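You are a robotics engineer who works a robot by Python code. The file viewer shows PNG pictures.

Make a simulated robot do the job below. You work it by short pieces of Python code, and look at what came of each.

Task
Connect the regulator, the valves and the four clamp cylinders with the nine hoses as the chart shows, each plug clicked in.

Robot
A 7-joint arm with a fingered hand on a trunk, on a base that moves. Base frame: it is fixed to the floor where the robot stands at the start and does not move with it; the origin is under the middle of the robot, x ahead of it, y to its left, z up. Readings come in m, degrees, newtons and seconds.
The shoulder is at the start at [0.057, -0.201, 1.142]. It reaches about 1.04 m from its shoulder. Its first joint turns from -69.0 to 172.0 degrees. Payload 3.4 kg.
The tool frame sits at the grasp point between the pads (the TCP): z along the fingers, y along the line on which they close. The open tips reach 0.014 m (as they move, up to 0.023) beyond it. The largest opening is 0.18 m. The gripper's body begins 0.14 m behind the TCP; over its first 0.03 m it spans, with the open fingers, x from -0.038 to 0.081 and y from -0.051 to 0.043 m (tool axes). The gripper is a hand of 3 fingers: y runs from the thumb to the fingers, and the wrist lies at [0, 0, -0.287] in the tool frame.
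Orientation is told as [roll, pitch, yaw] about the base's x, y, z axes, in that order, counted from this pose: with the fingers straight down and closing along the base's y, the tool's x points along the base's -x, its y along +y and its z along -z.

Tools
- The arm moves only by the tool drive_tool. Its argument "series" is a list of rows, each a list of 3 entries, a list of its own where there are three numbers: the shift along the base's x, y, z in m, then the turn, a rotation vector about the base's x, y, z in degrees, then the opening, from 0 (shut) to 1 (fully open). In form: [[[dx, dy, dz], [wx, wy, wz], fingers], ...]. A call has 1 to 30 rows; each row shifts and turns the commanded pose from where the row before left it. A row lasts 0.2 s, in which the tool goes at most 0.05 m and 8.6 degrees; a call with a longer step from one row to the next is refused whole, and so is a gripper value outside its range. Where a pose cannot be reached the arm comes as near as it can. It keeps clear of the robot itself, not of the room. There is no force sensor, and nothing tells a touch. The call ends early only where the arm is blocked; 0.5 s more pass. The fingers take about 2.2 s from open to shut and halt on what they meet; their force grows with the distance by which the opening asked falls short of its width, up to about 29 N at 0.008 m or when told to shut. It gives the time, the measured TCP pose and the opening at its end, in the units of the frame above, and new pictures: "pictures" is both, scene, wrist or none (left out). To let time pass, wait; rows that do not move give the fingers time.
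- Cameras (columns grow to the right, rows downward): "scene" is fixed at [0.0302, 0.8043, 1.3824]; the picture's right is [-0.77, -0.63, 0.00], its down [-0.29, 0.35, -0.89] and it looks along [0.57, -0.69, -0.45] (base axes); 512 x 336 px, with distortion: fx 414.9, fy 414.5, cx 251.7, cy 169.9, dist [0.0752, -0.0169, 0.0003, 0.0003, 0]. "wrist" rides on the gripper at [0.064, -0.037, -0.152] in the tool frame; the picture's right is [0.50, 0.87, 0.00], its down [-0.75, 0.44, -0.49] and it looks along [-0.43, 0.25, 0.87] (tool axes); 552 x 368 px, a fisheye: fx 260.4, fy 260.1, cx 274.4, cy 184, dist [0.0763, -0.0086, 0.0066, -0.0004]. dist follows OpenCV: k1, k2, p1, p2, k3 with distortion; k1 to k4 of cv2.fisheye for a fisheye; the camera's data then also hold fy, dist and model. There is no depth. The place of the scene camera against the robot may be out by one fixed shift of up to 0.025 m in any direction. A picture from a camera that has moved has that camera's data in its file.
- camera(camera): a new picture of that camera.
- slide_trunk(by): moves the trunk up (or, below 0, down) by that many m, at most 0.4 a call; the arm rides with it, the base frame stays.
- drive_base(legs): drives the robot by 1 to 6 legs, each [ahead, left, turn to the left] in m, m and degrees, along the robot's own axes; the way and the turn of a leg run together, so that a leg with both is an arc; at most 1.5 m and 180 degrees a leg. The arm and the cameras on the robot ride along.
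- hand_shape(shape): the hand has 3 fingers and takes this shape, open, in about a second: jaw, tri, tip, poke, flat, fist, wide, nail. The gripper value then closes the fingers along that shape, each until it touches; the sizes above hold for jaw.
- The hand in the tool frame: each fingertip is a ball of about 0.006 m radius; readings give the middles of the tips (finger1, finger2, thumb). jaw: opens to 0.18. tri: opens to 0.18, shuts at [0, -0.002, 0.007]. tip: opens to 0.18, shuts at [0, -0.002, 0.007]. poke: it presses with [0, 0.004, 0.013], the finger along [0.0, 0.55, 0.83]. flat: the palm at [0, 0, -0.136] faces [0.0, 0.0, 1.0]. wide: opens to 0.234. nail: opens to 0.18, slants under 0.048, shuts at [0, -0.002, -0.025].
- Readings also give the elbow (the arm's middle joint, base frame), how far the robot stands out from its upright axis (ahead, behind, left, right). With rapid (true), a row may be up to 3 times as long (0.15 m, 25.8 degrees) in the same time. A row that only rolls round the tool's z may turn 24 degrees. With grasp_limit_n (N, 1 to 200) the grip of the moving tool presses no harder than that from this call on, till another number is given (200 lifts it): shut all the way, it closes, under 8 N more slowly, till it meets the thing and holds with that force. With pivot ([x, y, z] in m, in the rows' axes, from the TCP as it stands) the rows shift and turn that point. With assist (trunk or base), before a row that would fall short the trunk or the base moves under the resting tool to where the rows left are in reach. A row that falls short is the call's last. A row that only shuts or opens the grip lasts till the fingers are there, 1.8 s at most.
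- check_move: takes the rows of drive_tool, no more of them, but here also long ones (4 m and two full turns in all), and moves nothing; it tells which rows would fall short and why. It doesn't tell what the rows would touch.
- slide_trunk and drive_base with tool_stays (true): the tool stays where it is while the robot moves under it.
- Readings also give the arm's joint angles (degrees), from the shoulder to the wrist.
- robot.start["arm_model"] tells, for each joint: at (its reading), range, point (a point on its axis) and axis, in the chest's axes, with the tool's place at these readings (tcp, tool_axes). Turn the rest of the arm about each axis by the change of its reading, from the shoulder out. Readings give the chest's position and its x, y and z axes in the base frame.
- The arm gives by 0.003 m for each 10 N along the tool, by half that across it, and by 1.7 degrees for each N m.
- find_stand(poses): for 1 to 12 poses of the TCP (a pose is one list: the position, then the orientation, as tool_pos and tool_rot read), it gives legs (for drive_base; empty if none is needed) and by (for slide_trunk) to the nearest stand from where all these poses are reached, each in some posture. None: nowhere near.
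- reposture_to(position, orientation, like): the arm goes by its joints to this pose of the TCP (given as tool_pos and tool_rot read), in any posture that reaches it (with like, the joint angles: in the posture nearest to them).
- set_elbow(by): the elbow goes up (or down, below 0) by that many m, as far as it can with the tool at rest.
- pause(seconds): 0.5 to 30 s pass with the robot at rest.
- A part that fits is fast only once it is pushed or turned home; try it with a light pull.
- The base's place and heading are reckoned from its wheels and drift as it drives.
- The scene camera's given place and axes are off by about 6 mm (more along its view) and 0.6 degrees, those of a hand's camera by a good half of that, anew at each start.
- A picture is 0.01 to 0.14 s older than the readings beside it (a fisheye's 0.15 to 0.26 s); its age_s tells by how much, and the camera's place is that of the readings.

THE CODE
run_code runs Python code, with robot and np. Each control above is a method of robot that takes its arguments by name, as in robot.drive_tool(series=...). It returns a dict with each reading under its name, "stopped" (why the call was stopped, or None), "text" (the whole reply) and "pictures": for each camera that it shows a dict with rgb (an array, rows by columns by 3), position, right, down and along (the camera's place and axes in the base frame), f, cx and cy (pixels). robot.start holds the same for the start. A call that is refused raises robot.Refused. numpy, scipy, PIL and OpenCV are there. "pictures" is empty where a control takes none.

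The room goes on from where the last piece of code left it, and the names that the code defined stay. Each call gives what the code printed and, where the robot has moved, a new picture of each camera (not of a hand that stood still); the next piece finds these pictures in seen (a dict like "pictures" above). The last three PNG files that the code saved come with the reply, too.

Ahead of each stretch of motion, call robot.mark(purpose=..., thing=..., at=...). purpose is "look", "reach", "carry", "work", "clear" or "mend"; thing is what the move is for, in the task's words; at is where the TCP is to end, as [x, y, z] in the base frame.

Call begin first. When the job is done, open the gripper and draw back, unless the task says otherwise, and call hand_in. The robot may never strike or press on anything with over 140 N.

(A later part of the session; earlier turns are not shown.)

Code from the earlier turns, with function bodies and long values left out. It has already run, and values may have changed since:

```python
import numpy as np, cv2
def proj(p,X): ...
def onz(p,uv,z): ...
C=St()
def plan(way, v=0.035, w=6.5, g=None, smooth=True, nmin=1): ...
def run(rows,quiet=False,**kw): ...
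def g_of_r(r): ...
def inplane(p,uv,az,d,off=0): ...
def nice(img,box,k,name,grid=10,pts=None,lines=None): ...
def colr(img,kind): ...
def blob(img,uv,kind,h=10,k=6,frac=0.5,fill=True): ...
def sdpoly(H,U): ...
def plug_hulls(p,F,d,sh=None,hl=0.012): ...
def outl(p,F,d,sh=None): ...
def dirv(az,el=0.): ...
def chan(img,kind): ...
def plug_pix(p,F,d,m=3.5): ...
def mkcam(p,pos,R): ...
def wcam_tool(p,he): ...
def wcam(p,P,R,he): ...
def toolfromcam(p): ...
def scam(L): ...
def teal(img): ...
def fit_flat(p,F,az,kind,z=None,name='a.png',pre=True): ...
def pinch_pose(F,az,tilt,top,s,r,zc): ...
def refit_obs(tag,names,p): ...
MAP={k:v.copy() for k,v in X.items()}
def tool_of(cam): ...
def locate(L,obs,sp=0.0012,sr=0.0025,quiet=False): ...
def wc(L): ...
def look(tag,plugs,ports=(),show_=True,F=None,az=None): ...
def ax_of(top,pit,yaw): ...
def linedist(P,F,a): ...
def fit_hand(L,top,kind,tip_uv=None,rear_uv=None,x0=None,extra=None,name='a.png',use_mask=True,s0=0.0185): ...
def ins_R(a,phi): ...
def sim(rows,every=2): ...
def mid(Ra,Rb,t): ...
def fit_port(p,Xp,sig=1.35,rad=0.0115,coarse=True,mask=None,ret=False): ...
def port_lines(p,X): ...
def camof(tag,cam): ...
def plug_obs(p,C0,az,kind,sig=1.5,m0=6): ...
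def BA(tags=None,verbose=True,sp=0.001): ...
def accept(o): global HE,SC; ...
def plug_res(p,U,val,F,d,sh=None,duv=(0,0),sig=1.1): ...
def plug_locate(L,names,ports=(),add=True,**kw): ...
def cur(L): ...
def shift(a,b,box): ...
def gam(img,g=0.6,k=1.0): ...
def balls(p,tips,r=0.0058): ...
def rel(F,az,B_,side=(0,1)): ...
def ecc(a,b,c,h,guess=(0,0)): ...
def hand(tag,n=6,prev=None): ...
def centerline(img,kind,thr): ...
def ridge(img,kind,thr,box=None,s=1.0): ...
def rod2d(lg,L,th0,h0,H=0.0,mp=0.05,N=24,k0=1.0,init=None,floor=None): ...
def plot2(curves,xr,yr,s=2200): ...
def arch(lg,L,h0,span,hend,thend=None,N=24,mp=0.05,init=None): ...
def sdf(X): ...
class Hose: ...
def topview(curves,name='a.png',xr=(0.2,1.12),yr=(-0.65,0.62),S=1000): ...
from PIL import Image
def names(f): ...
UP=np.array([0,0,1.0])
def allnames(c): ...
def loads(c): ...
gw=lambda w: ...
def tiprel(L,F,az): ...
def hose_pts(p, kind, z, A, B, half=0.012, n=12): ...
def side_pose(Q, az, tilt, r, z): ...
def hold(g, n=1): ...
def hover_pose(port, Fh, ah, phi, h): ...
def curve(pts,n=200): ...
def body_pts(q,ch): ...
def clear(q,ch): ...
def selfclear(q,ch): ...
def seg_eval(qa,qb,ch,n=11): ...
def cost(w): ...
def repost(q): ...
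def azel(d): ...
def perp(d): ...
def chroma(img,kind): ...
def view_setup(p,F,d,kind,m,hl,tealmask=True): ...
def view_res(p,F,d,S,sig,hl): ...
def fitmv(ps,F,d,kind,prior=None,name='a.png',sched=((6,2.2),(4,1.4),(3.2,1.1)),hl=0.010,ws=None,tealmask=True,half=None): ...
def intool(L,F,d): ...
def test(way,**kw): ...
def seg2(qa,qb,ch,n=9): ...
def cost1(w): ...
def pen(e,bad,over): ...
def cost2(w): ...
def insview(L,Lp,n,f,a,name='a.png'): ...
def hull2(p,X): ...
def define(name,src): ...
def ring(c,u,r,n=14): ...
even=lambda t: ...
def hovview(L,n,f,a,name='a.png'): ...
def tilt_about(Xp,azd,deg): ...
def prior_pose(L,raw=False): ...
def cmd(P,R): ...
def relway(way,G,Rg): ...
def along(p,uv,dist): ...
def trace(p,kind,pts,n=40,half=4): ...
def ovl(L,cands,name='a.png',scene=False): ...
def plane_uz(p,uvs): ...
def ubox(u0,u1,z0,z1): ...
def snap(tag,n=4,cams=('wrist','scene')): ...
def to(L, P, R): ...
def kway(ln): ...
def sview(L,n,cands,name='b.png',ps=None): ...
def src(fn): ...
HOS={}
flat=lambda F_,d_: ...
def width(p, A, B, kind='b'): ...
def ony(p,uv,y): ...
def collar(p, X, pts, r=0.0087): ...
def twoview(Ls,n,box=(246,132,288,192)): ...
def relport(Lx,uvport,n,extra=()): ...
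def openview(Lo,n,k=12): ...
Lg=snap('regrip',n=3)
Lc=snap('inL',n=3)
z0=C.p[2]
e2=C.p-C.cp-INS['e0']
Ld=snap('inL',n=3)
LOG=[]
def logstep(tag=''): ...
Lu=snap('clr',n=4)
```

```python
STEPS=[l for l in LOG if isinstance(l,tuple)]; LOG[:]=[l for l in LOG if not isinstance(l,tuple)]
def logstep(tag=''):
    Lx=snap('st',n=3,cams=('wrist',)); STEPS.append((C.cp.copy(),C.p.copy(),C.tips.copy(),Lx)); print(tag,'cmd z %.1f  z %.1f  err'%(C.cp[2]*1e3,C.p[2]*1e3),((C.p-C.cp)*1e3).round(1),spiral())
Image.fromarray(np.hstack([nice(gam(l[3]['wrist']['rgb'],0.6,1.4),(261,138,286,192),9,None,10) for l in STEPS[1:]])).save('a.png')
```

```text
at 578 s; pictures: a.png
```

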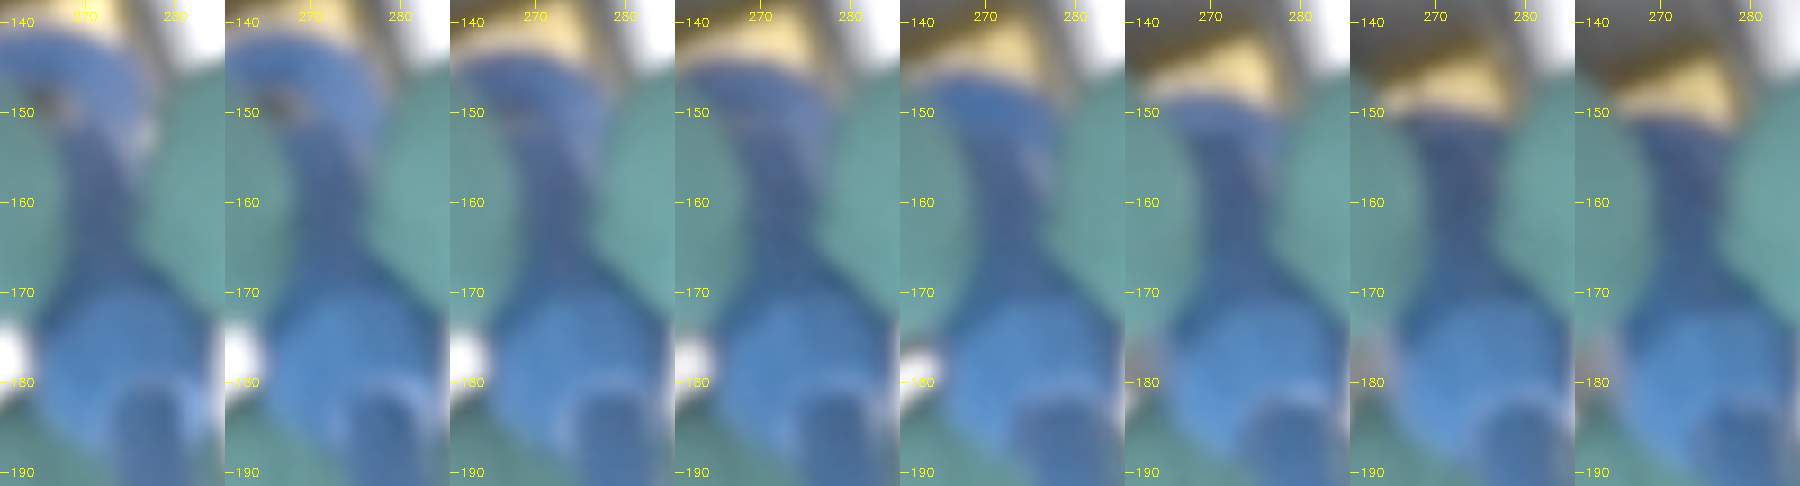

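```python
STEPS=[]
run([[[0,0,-0.0032],[0,0,0],0]]+hold(0,1),quiet=True); logstep('pressed'); ez=(C.p-C.cp)[2]
run(plan([(C.cp+UP*(ez+0.0012+0.002+0.0015),C.cR,0)],v=0.007),quiet=True); logstep('pull')
for i in range(3):
    z0=C.p[2]; run([[[0,0,0.0015],[0,0,0],0]],quiet=True); logstep(i)
    if C.p[2]-z0>0.002 or (C.p-C.cp)[2]<-0.0056: break
Image.fromarray(np.hstack([nice(gam(l[3]['wrist']['rgb'],0.6,1.4),(259,138,286,192),11,None,10) for l in STEPS])).save('a.png')
```

```text
pressed cmd z 916.6  z 923.2  err [-3.4  1.4  6.6] tips r [10.8 14.4  6. ] az off [15. -9. -3.]
pull cmd z 927.9  z 924.6  err [-1.6  0.9 -3.3] tips r [10.9 13.1  6.8] az off [ 5. -2.  1.]
0 cmd z 929.4  z 924.8  err [-1.6  0.8 -4.6] tips r [10.9 11.6  6.8] az off [ 5. -3.  1.]
1 cmd z 930.9  z 925.4  err [-2.4 -0.6 -5.5] tips r [10.9 11.6  8.1] az off [ 5. -3. -2.]
2 cmd z 932.4  z 927.4  err [-1.9 -1.5 -5. ] tips r [ 9.6 11.6  8.1] az off [ 1. -0. -2.]
at 581 s; pictures: scene, wrist, a.png
```

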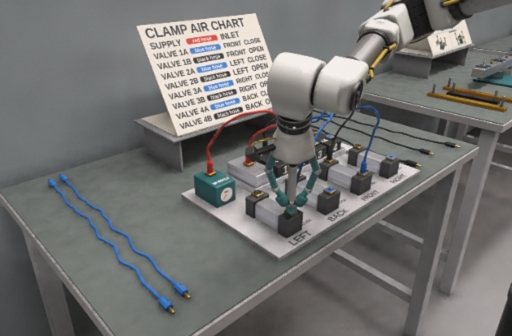

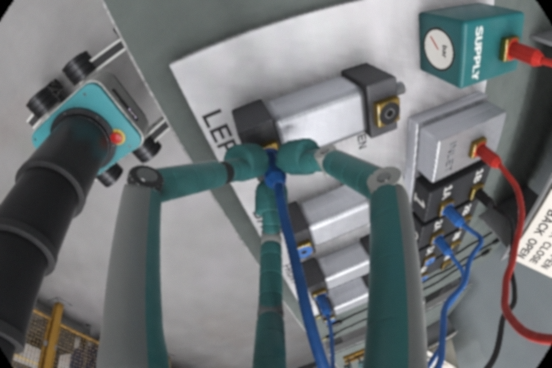

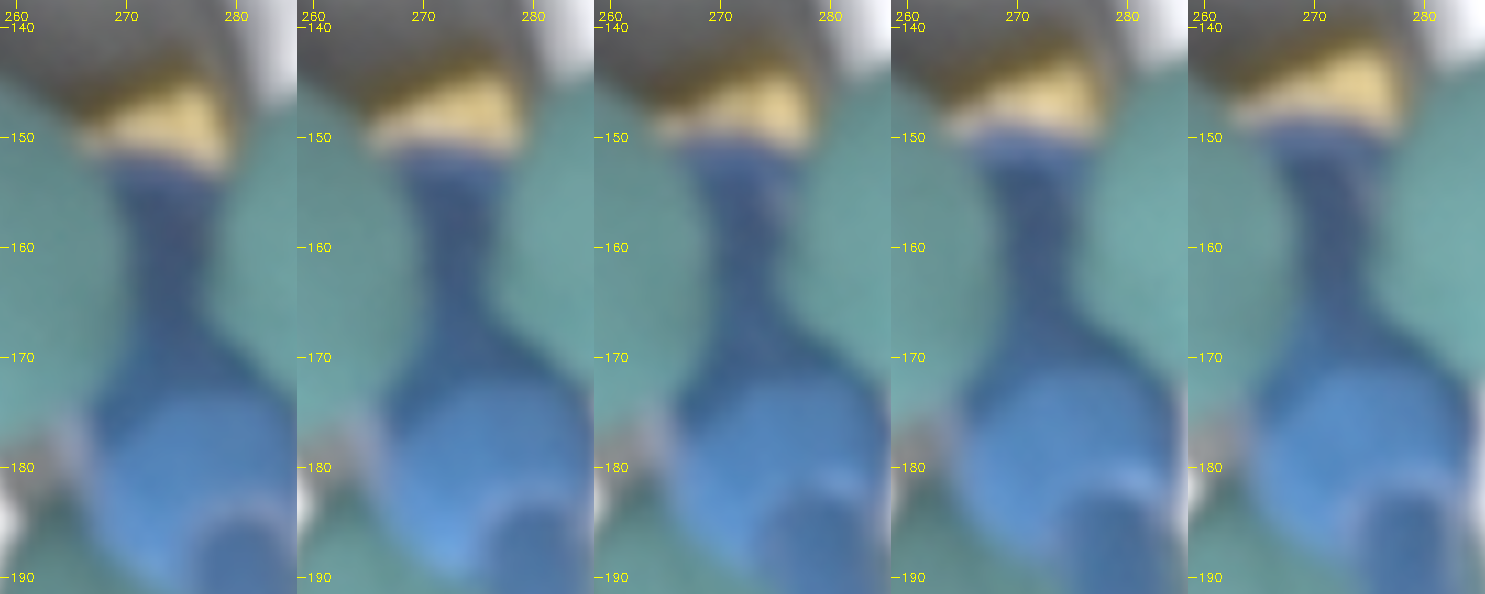

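```python
STEPS=STEPS[-1:]
for i in range(5):
    z0=C.p[2]; run([[[0,0,0.0014],[0,0,0],0]],quiet=True); logstep(i)
    if C.p[2]-z0>0.0028 or (C.p-C.cp)[2]<-0.0088: break
Image.fromarray(np.hstack([nice(gam(l[3]['wrist']['rgb'],0.6,1.4),(259,138,286,192),11,None,10) for l in STEPS])).save('a.png')
```

```text
0 cmd z 933.8  z 930.4  err [-1.3 -1.  -3.4] tips r [10.4 11.8  8.1] az off [-4. -1. -2.]
at 581 s; pictures: scene, wrist, a.png
```

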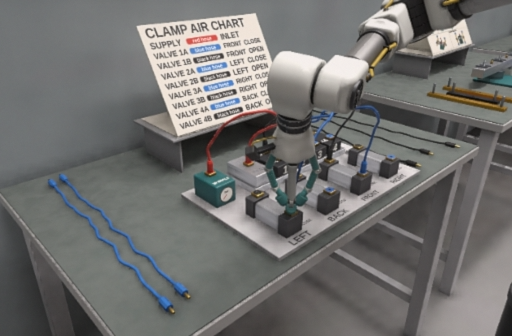

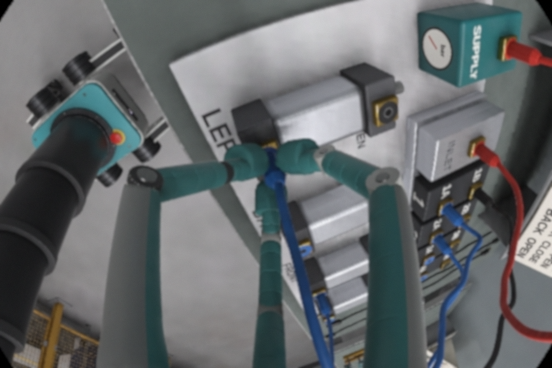

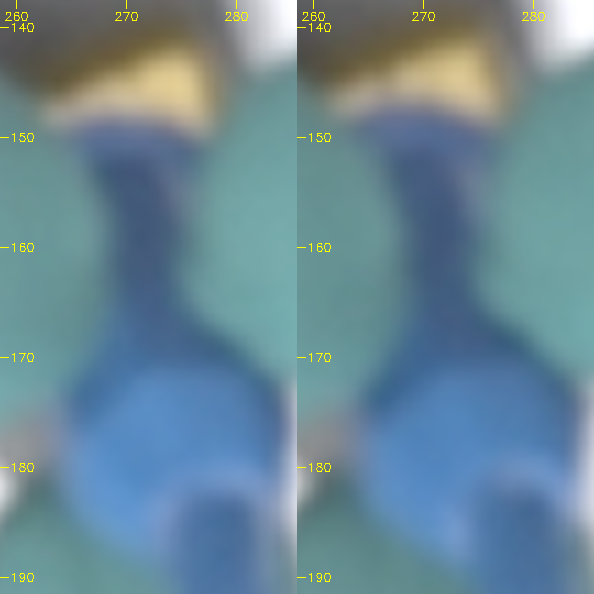

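```python
robot.mark(purpose='work',thing='blue hose plug into LEFT CLOSE',at=[0.4255,0.1895,0.927])
run([[[0,0,0.006],[0,0,0],0]]*3+hold(0,1),quiet=True,grasp_limit_n=15); logstep('clear'); Lu2=snap('clr',n=4); twoview((Lu,Lu2),'LC',box=(248,130,290,194))
```

```text
clear cmd z 951.8  z 950.5  err [-0.6 -1.  -1.3] tips r [10.9 13.   6.7] az off [ 2. -2.  9.]
at 582 s; pictures: scene, wrist, a.png, b.png
```

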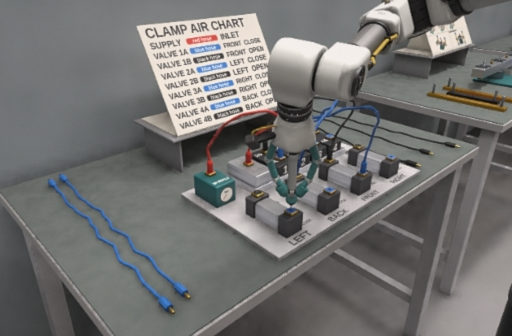

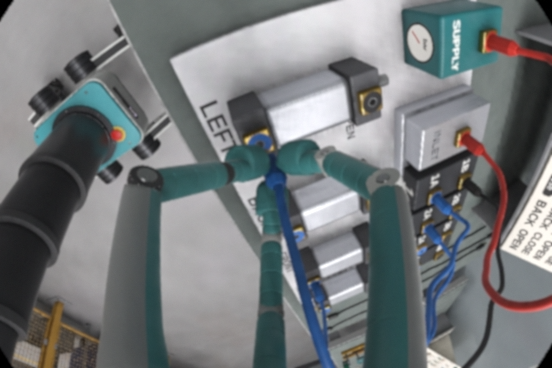

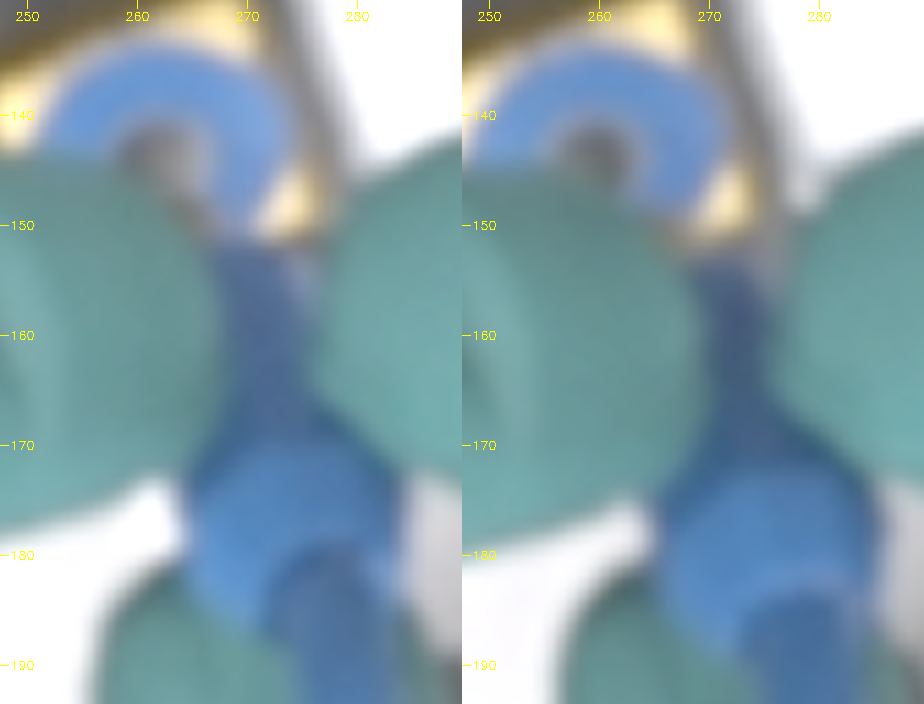

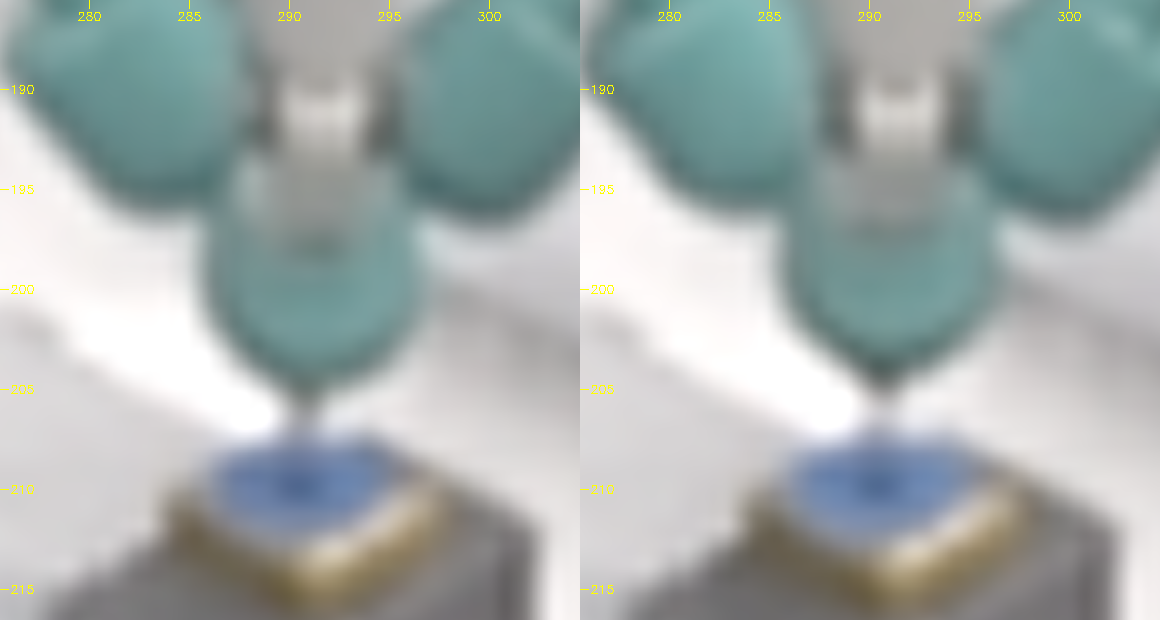

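```python
STEPS=[]
run([[[-0.0016,0.0014,-0.004],[0,0,0],0],[[0,0,-0.003],[0,0,0],0]]+[[[0,0,-0.0017],[0,0,0],0]]*4+hold(0,1),quiet=True); logstep('in')
if (C.p-C.cp)[2]<0.0012:
    ef=(C.p-C.cp)[2]
    run([[[0,0,-0.0042],[0,0,0],0]]*5+hold(0,1),quiet=True); logstep('pressed'); ez=(C.p-C.cp)[2]
    run(plan([(C.cp+UP*(ez-ef+0.0012+0.002),C.cR,0)],v=0.006),quiet=True); logstep('pull')
Image.fromarray(np.hstack([nice(gam(l[3]['wrist']['rgb'],0.6,1.4),(255,138,288,194),11,None,10) for l in STEPS])).save('a.png')
```

```text
in cmd z 938.0  z 937.4  err [-1.7 -0.8 -0.6] tips r [11.2 13.   6.7] az off [ 4. -2.  9.]
pressed cmd z 917.1  z 923.7  err [-1.1 -0.2  6.6] tips r [11.8 13.6  4.8] az off [ 10. -15.   2.]
pull cmd z 927.5  z 926.8  err [-0.  -0.4 -0.7] tips r [10.6 13.3  7.1] az off [  1. -10.   2.]
at 586 s; pictures: scene, wrist, a.png
```

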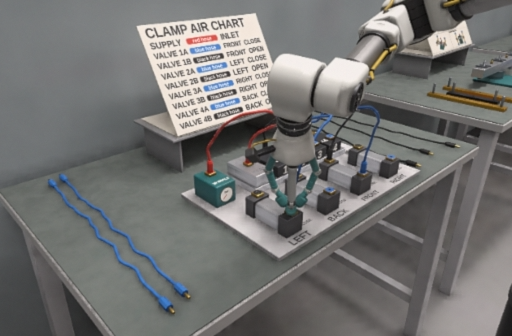

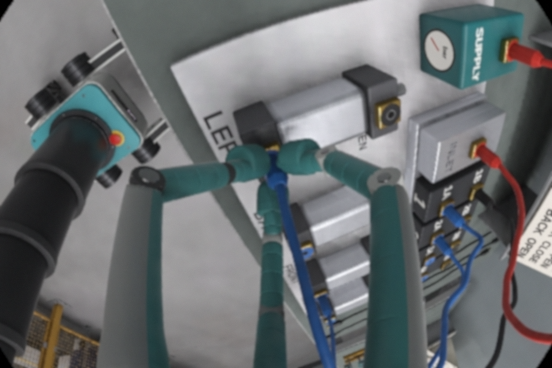

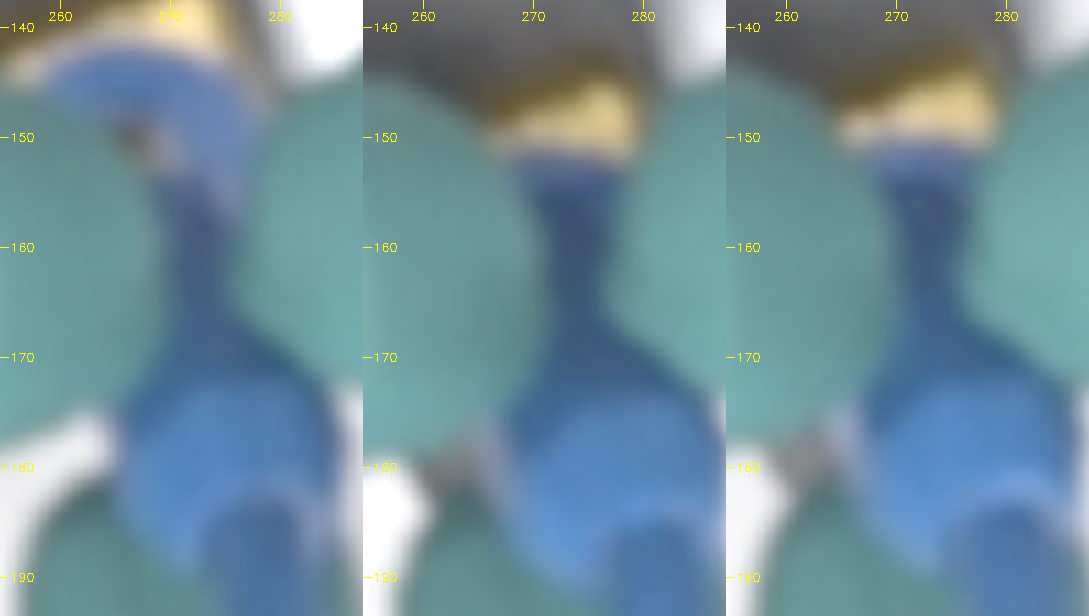

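```python
run([[[0,0,0.0019],[0,0,0],0]],quiet=True); logstep('pull')
Image.fromarray(np.hstack([nice(gam(l[3]['wrist']['rgb'],0.6,1.4),(255,138,288,194),11,None,10) for l in STEPS[1:]])).save('a.png')
```

```text
pull cmd z 929.4  z 927.1  err [-0.2 -0.4 -2.3] tips r [10.6 13.3  7.1] az off [  1. -10.   2.]
at 586 s; pictures: scene, wrist, a.png
```

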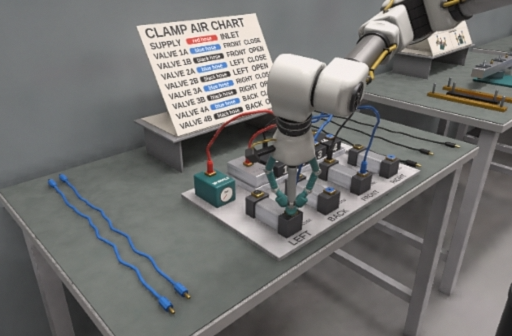

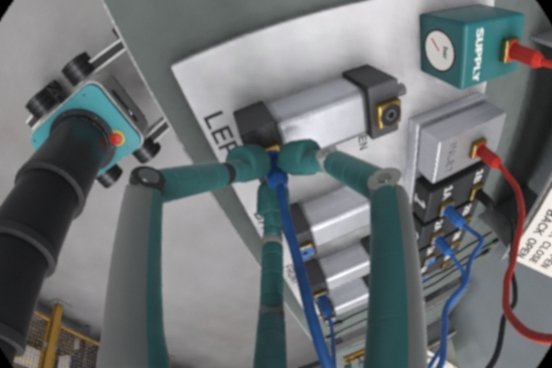

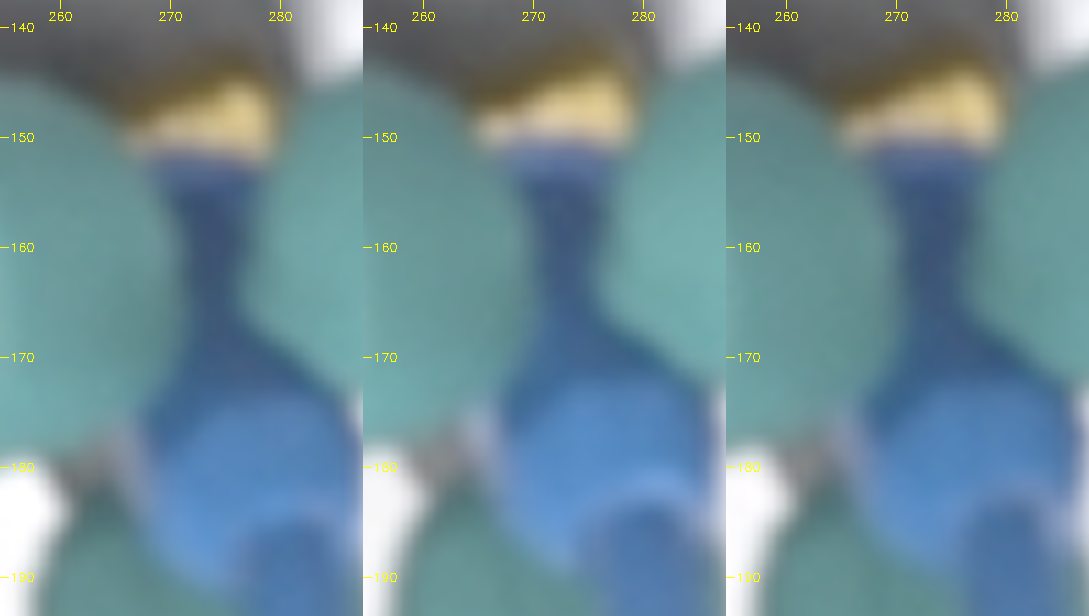

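```python
INS['back']=-0.0015; INS['n']='LC'; letgo('b'); g=g_of_r(0.022)
Lo=snap('openLC',n=4); aloc(Lo,skip=('LC',))
Pt,Rt=uncmd(C.cp,C.cR)
way=[cmd(np.array(P),R)+(g,) for P,R in [(Pt+dirv(124)*0.006+UP*0.015,Rt),(Pt+dirv(128)*0.045+UP*0.055,Rt),([0.37,0.25,1.06],thR(140,310,8))]]
HOS.pop('B',None); rows=prep(way,box=2,v=0.03); run(rows)
L=still('afterLC'); aloc(L); pw=wc(L); ps=scam(L)
nice(gam(pw['rgb'],0.75,1.1),(220,60,552,368),4,'a.png',20); nice(gam(ps['rgb'],0.75,1.1),(195,40,415,230),6,'b.png',20)
```

```text
t 587.9 stopped None pos [0.4219, 0.1917, 0.9268] rot [16.9, -1.1, -145.6] w 0.0322 | err mm [-3.6 -0.7 -1.2] deg [0.43 0.21 0.04]
   q [71.7, 17.1, -103.8, 113.5, 59.9, -96.3, 156.2] elbow [0.3498, -0.0931, 1.2705] tip r [21.9 22.3 20.9] z [7.  8.1 7. ]
located [0.4246 0.1975 0.9269] vs prior [-0.  -0.2 -0.3] {'LO': 0.8, 'BC': 1.7}
8 every row is in reach
fingertips at the last pose, as now bent (base frame): [[0.388, 0.25, 1.051], [0.364, 0.22, 1.051], [0.35, 0.257, 1.047]]
hose  [115 113 114 122 133 144 155 164 167]
solid [  7  13  30  55  79 103 127 146 153]
body  [123 125 135 153 170 184 198 210 214]
t 590.2 stopped None pos [0.3653, 0.2397, 1.0582] rot [7.6, -1.2, -130.4] w 0.0326 | err mm [-3.4 -4.8 -0.6] deg [ 0.32  0.09 -0.4 ]
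   q [79.8, 17.2, -90.5, 126.9, 77.1, -100.4, 149.2] elbow [0.3614, -0.0942, 1.3271] tip r [21.9 22.3 20.9] z [7.  8.1 7. ]
located [0.3686 0.2449 1.0589] vs prior [ 1.  -1.2  0.4] {'LO': 0.2, 'BC': 0.4, 'BO': 0.1}
at 590 s; pictures: scene, wrist, a.png, b.png
```

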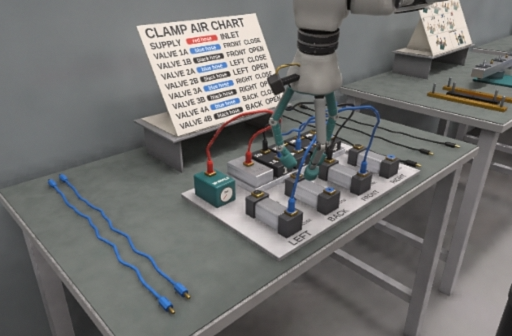

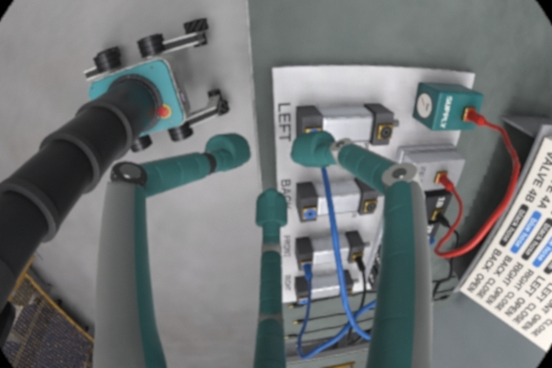

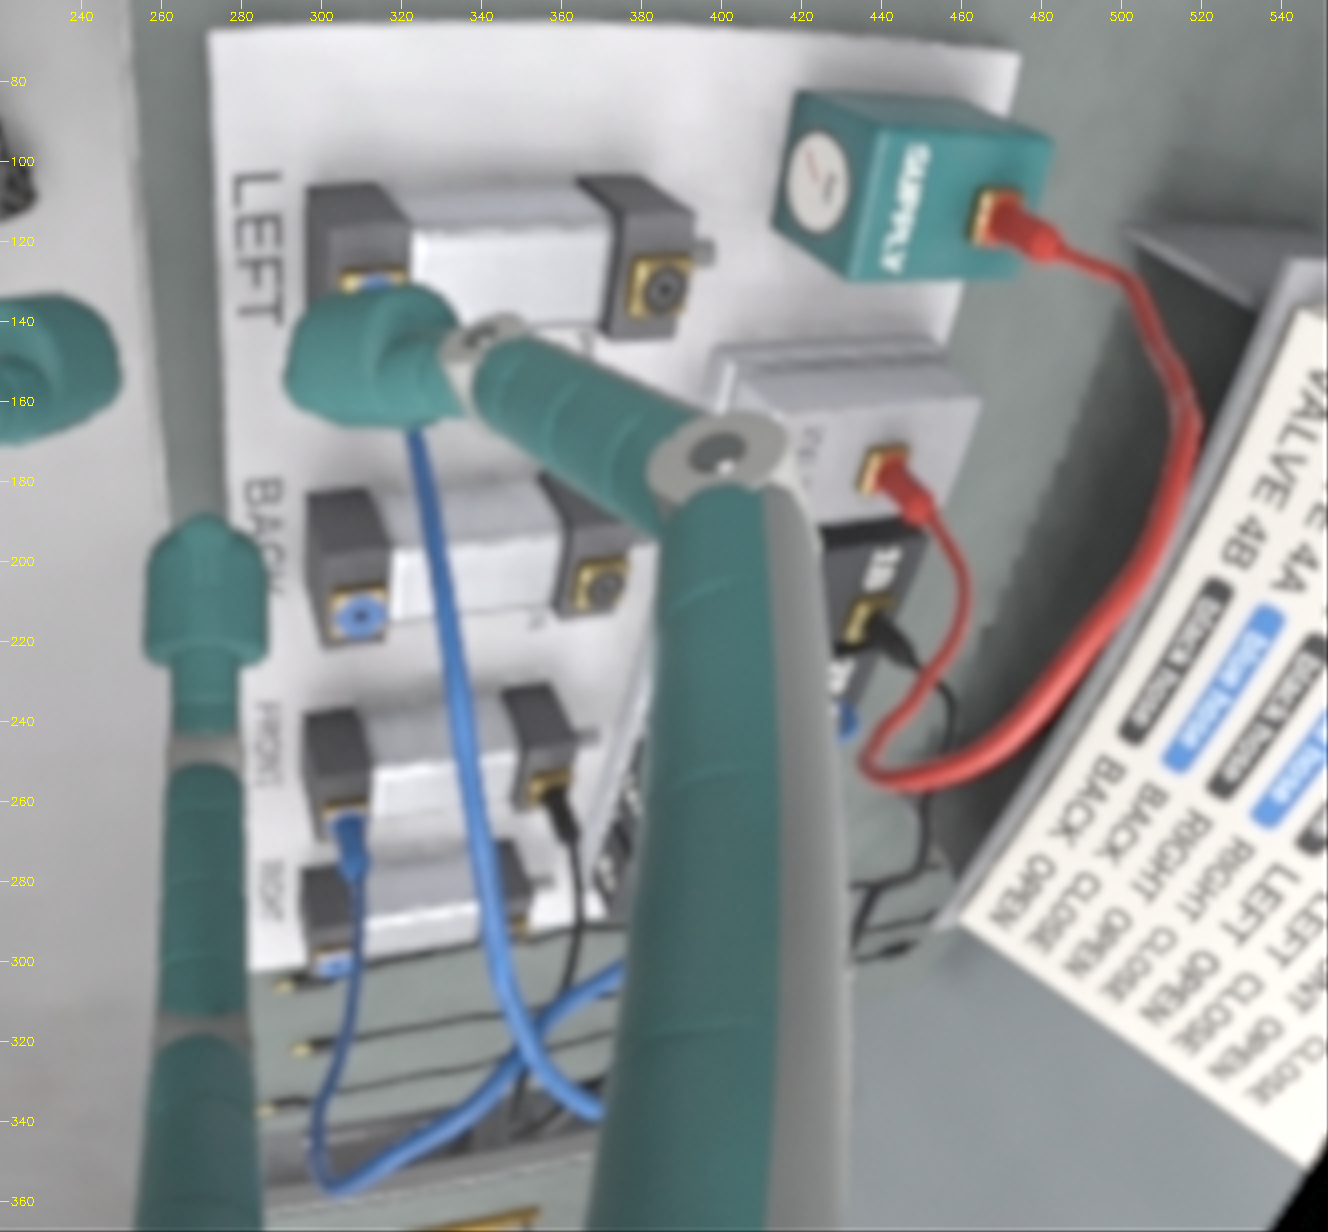

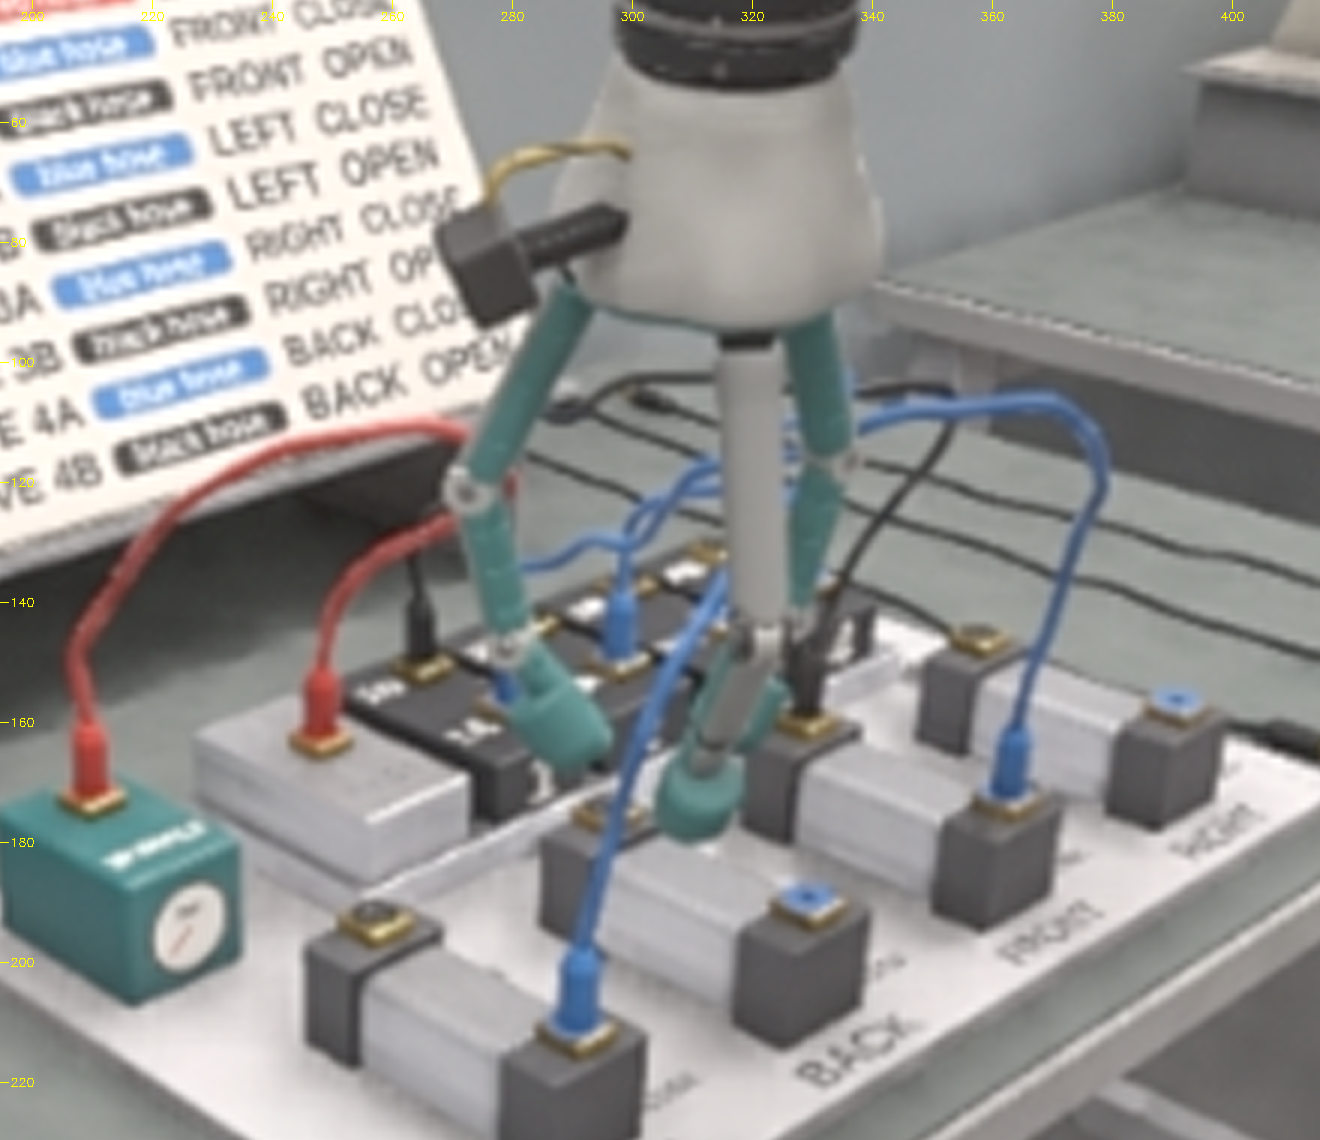

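```python
k1S=[(264,135),(263,128),(272,116),(285,109),(293,106),(300,103),(315,102),(338,105),(350,104),(354,106),(352,113),(343,125),(335,139),(330,148)]
print(match3(pw,[(455,232),(457,243),(451,262),(449,277),(437,285),(364,295),(360,312),(350,335),(352,342),(368,332)],ps,k1S).round(3))
AK=archfit(ps,k1S[2:-2],'1B','FO')
for ln in (-50,-40,50,60): print(ln,AK[ln].round(3).tolist(),proj(pw,AK[ln]).round(0).tolist())
```

```text
[[ 0.652 -0.001  0.968  0.022]
 [ 0.861 -0.277  0.814  0.002]
 [ 0.566  0.06   1.053  0.076]
 [ 0.608 -0.028  1.03   0.073]
 [ 0.536  0.051  1.072  0.021]
 [ 0.395  0.243  1.157  0.032]
 [ 0.463 -0.083  1.015  0.013]
 [ 0.407  0.103  1.119  0.005]
 [ 0.425 -0.017  1.085  0.015]
 [ 0.448 -0.008  1.08   0.016]]
[(-70, np.float64(29.73)), (-60, np.float64(0.99)), (-50, np.float64(0.65)), (-40, np.float64(0.54)), (-30, np.float64(0.48)), (-20, np.float64(0.45)), (-10, np.float64(0.43)), (0, np.float64(0.42)), (10, np.float64(0.41)), (20, np.float64(0.41)), (30, np.float64(0.41)), (40, np.float64(0.42)), (50, np.float64(0.44)), (60, np.float64(0.46)), (70, np.float64(0.51))]
-50 [[0.656, -0.009, 0.968], [0.584, 0.056, 1.041], [0.531, 0.08, 1.076], [0.505, 0.088, 1.09], [0.483, 0.096, 1.104], [0.449, 0.094, 1.112], [0.408, 0.073, 1.109], [0.383, 0.072, 1.116], [0.378, 0.064, 1.111], [0.393, 0.037, 1.086], [0.434, -0.012, 1.035], [0.495, -0.077, 0.964]] [[455.0, 235.0], [456.0, 253.0], [442.0, 275.0], [430.0, 288.0], [419.0, 301.0], [390.0, 320.0], [347.0, 337.0], [323.0, 350.0], [318.0, 349.0], [327.0, 333.0], [348.0, 307.0], [368.0, 281.0]]
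-40 [[0.656, -0.009, 0.968], [0.607, 0.025, 1.027], [0.563, 0.034, 1.057], [0.54, 0.036, 1.07], [0.52, 0.039, 1.082], [0.485, 0.032, 1.089], [0.44, 0.011, 1.086], [0.414, 0.006, 1.093], [0.408, -0.001, 1.088], [0.418, -0.017, 1.065], [0.45, -0.044, 1.021], [0.495, -0.077, 0.964]] [[455.0, 235.0], [457.0, 255.0], [445.0, 277.0], [435.0, 289.0], [427.0, 300.0], [403.0, 317.0], [365.0, 333.0], [346.0, 344.0], [340.0, 343.0], [343.0, 330.0], [355.0, 307.0], [368.0, 281.0]]
50 [[0.656, -0.009, 0.968], [0.658, -0.045, 0.996], [0.638, -0.075, 1.012], [0.623, -0.091, 1.019], [0.611, -0.106, 1.026], [0.578, -0.127, 1.031], [0.521, -0.149, 1.028], [0.496, -0.166, 1.032], [0.485, -0.166, 1.029], [0.48, -0.15, 1.015], [0.485, -0.117, 0.991], [0.495, -0.077, 0.964]] [[455.0, 235.0], [459.0, 259.0], [450.0, 279.0], [443.0, 290.0], [437.0, 299.0], [420.0, 312.0], [389.0, 325.0], [376.0, 334.0], [370.0, 335.0], [366.0, 326.0], [366.0, 306.0], [368.0, 281.0]]
60 [[0.656, -0.009, 0.968], [0.664, -0.052, 0.992], [0.646, -0.088, 1.007], [0.633, -0.106, 1.013], [0.622, -0.123, 1.02], [0.589, -0.146, 1.024], [0.532, -0.169, 1.021], [0.506, -0.187, 1.025], [0.494, -0.187, 1.022], [0.488, -0.166, 1.009], [0.489, -0.125, 0.988], [0.495, -0.077, 0.964]] [[455.0, 235.0], [460.0, 259.0], [451.0, 280.0], [444.0, 290.0], [438.0, 299.0], [421.0, 312.0], [391.0, 325.0], [379.0, 334.0], [372.0, 334.0], [368.0, 325.0], [367.0, 306.0], [368.0, 281.0]]
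at 590 s; pictures: none, as the robot has not moved
```

```python
HOS['K1']=np.vstack([MAP['1B']+UP*0.02,AK[-40],MAP['FO']+UP*0.02])
HOS['H2']=np.array([MAP['2A']+UP*0.02,[0.588,-0.07,0.97],[0.55,-0.06,1.02],[0.49,-0.02,1.08],[0.45,0.04,1.12],[0.43,0.11,1.09],[0.43,0.17,1.02],[0.43,0.19,0.96],MAP['LC']+UP*0.02])
ps=scam(L); print('k1 front',onz(ps,(414,163.5),0.851)[0],'rear',onz(ps,(404,161),0.851)[0])
g=g_of_r(0.016)
way=[cmd(np.array(P),R)+(g,) for P,R in [([0.335,0.17,1.15],thR(152,180,3)),([0.33,0.03,1.18],thR(170,180,4)),([0.335,-0.13,1.13],thR(188,180,3)),([0.38,-0.27,0.99],thR(204)),([0.397,-0.312,0.895],thR(208))]]
rows=prep(way,box=3,v=0.045); testrows(rows,3)
```

```text
k1 front [ 0.34974362 -0.30822886  0.851     ] rear [ 0.37738222 -0.30633162  0.851     ]
20 every row is in reach
fingertips at the last pose, as now bent (base frame): [[0.395, -0.297, 0.885], [0.414, -0.33, 0.884], [0.375, -0.329, 0.885]]
hose  [ 81  82  85  91  94  95  87  72  64  59  67  83  98 110 122 138 153 165 172 179 181]
solid [153 157 171 197 224 245 255 260 260 249 235 219 195 167 137 107  81  63  49  36  30]
body  [161 161 161 167 176 184 184 183 179 174 172 175 178 181 179 186 192 198 198 201 202]
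3 [0.35 0.2  1.11] [  82.   25.  -83.  132.   87. -100.  140.] e 0.0 0.0 dq 6 clear 0.183
6 [0.33 0.09 1.16] [  85.   44.  -72.  140.  102. -102.  115.] e 0.1 0.0 dq 10 clear 0.240
9 [ 0.33 -0.03  1.16] [  82.   65.  -68.  143.  103. -102.   82.] e 0.1 0.0 dq 12 clear 0.233
12 [ 0.34 -0.15  1.11] [ 74.  82. -72. 138.  92. -95.  47.] e 0.1 0.0 dq 11 clear 0.179
15 [ 0.37 -0.24  1.02] [ 66.  86. -79. 126.  81. -81.  20.] e 0.1 0.0 dq 8 clear 0.092
18 [ 0.39 -0.31  0.92] [ 59.  82. -85. 111.  76. -67.   4.] e 0.0 0.0 dq 5 clear 0.039
20 [ 0.4  -0.32  0.89] [ 57.  80. -86. 106.  76. -64.   1.] e 0.0 0.0 dq 1 clear 0.019
at 590 s; pictures: scene, wrist
```

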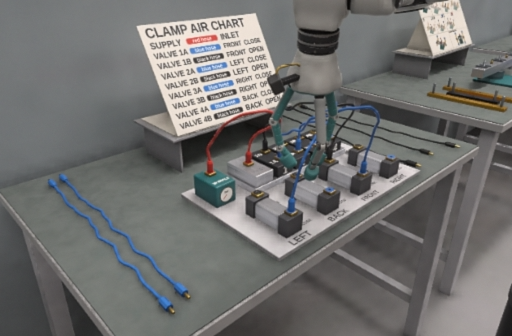

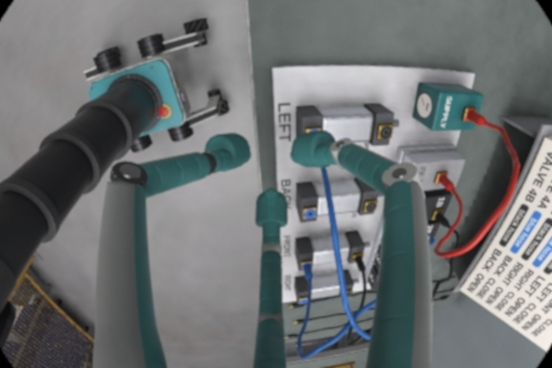

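```python
robot.mark(purpose='reach',thing='second black hose',at=way[-1][0].round(3).tolist())
run(rows); L=still('k1hov'); aloc(L); pw=wc(L); ps=scam(L)
nice(gam(pw['rgb'],0.7,1.15),(205,50,325,230),6,'a.png',10); nice(gam(ps['rgb'],0.75,1.1),(195,60,415,230),7,'b.png',20)
```

```text
t 595.2 stopped None pos [0.3967, -0.3195, 0.8939] rot [-0.4, 0.3, -62.1] w 0.0203 | err mm [ 0.2 -2.   0.1] deg [ 0.08  0.49 -0.18]
   q [52.6, 79.8, -81.0, 106.5, 74.9, -65.8, 1.3] elbow [0.0725, -0.3832, 1.3408] tip r [17.1 16.3 16.8] z [8.  7.3 6.8]
located [ 0.3992 -0.3105  0.8938] vs prior [ 1.5  2.  -0.2] {'RC': 0.2, 'RO': 0.3}
at 595 s; pictures: scene, wrist, a.png, b.png
```

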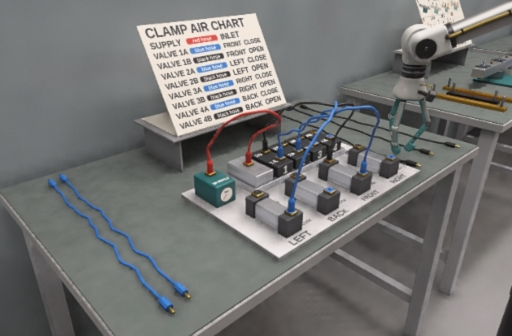

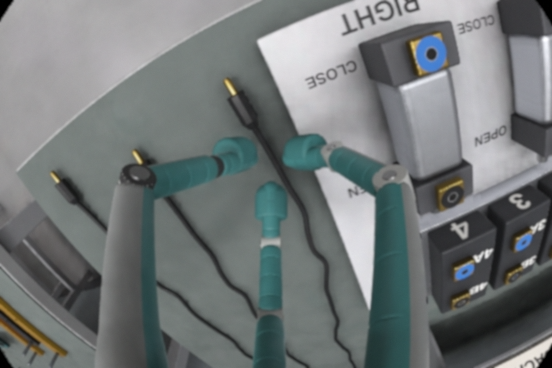

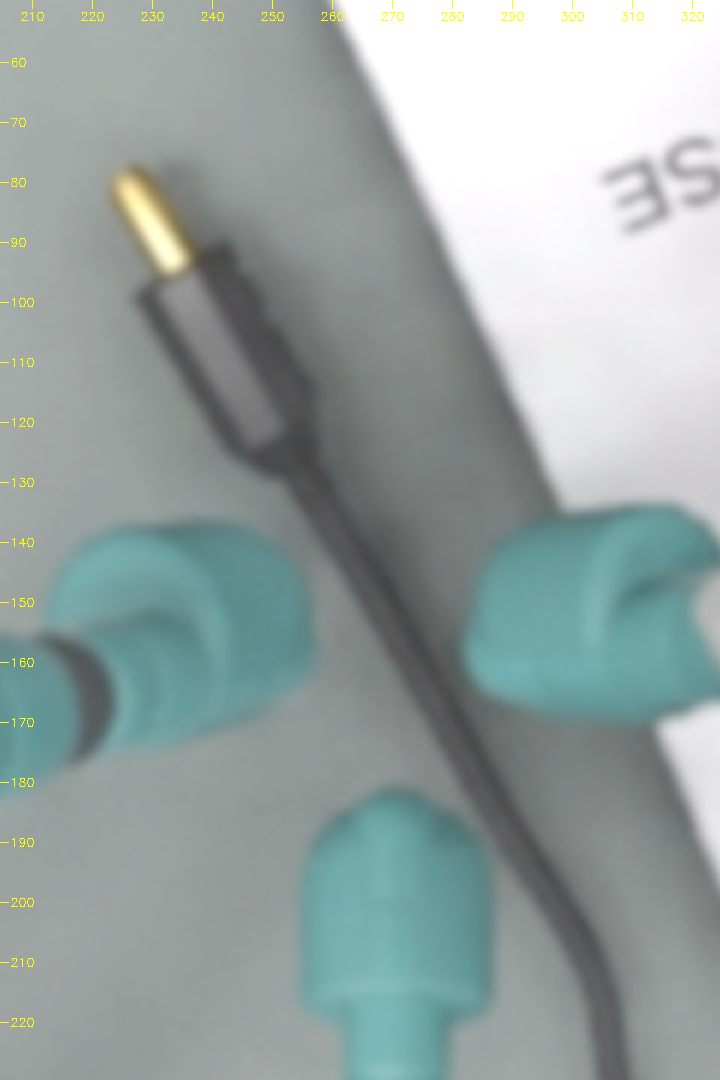

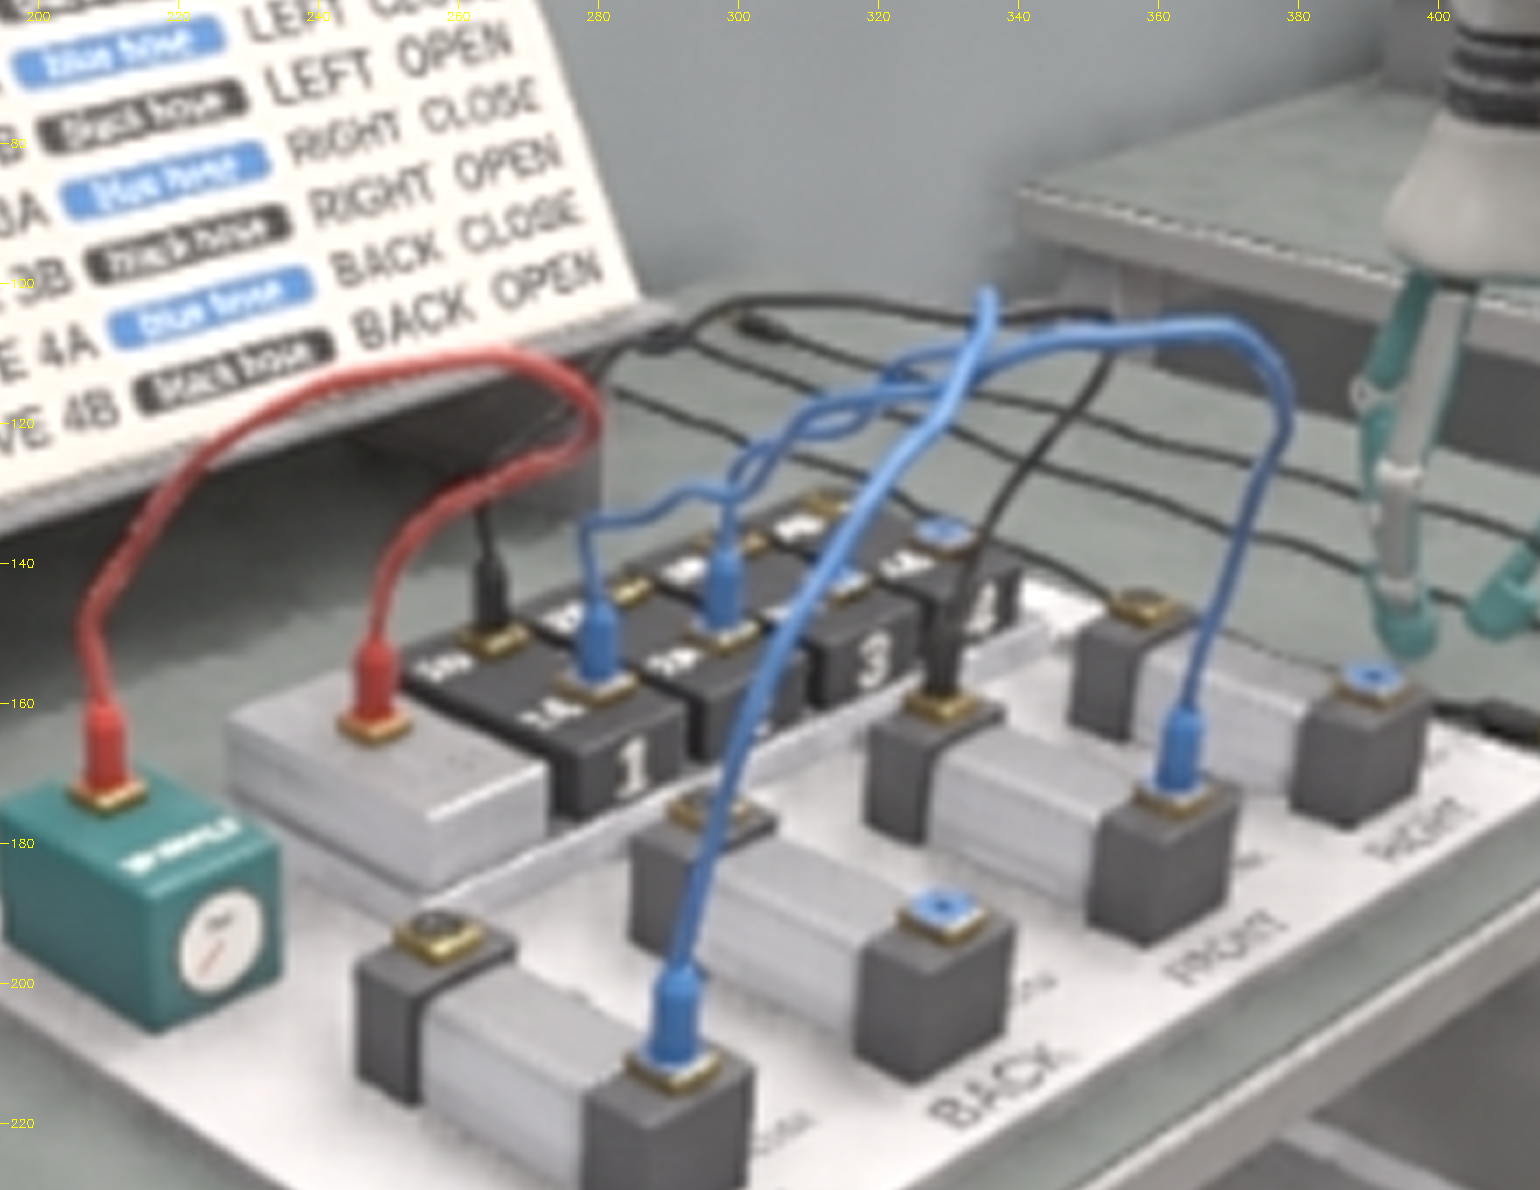

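```python
ps2=scam2(L)
F0=onz(pw,(234.5,95),0.8516)[0]; Fr=onz(pw,(253,126),0.8516)[0]
F,d=fit2([pw,ps2],F0,F0-Fr,'k',prior=flat,off=[0.02,0.6],ws=[1,0.3],sched=((4,1.4),(2.8,0.95)),name='b.png'); print(F0,azel(F0-Fr))
G=onz(pw,(267.5,149),0.8485)[0]; print(G,np.linalg.norm(G-F))
az=azel(F0-G)[0]%360; print(az)
Rg=thR(az+30); P=np.r_[G[:2],0.8548]-dirv(az-90)*0.0025; g=g_of_r(0.016)
assert np.linalg.norm(F-F0)<0.005
robot.mark(purpose='reach',thing='second black hose',at=to(L,P,Rg)[0].round(3).tolist())
run(plan([to(L,P+UP*0.012,Rg)+(g,),to(L,P,Rg)+(g,)],v=0.014)+hold(g,1))
run(hold(gw(0.005),3),grasp_limit_n=3); print(spiral())
Lp=snap('k1pinch',n=2); nice(gam(wc(Lp)['rgb'],0.8,1.1),(215,70,325,230),5,'a.png',10)
```

```text
cap shift [-0.11 -0.02] rms 0.25
F [ 0.3463 -0.3092  0.8518] az,el [175.9   0. ] sd [0.1 0.2 0.8] [0.4 1.4] rad/off [ 0.04 -0.    0.    0.01 -0.25  0.77] cost 487
[ 0.34684152 -0.30965819  0.8516    ] (np.float64(176.13956690532967), np.float64(0.0))
[ 0.39780586 -0.31313105  0.8485    ] 0.05172585301876517
176.10171876682978
t 596.4 stopped None pos [0.3959, -0.3243, 0.8554] rot [-0.2, 0.1, -63.7] w 0.0204 | err mm [ 1.  -1.7  0.5] deg [0.09 0.77 0.03]
   q [53.6, 78.0, -87.0, 103.0, 73.5, -60.3, 2.8] elbow [0.0837, -0.3798, 1.3307] tip r [17.2 16.3 16.8] z [7.1 7.3 6.8]
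t 597.4 stopped None pos [0.3958, -0.3244, 0.8552] rot [-0.1, 0.1, -63.7] w 0.0104 | err mm [ 0.9 -1.8  0.3] deg [0.13 0.68 0.03]
   q [53.5, 78.0, -87.1, 103.0, 73.5, -60.2, 2.8] elbow [0.0837, -0.3798, 1.3307] tip r [ 9.9 10.3  9.7] z [7.6 6.8 7.4]
tips r [ 9.9 10.3  9.7] az off [0. 2. 1.]
at 597 s; pictures: scene, wrist, b.png, a.png
```

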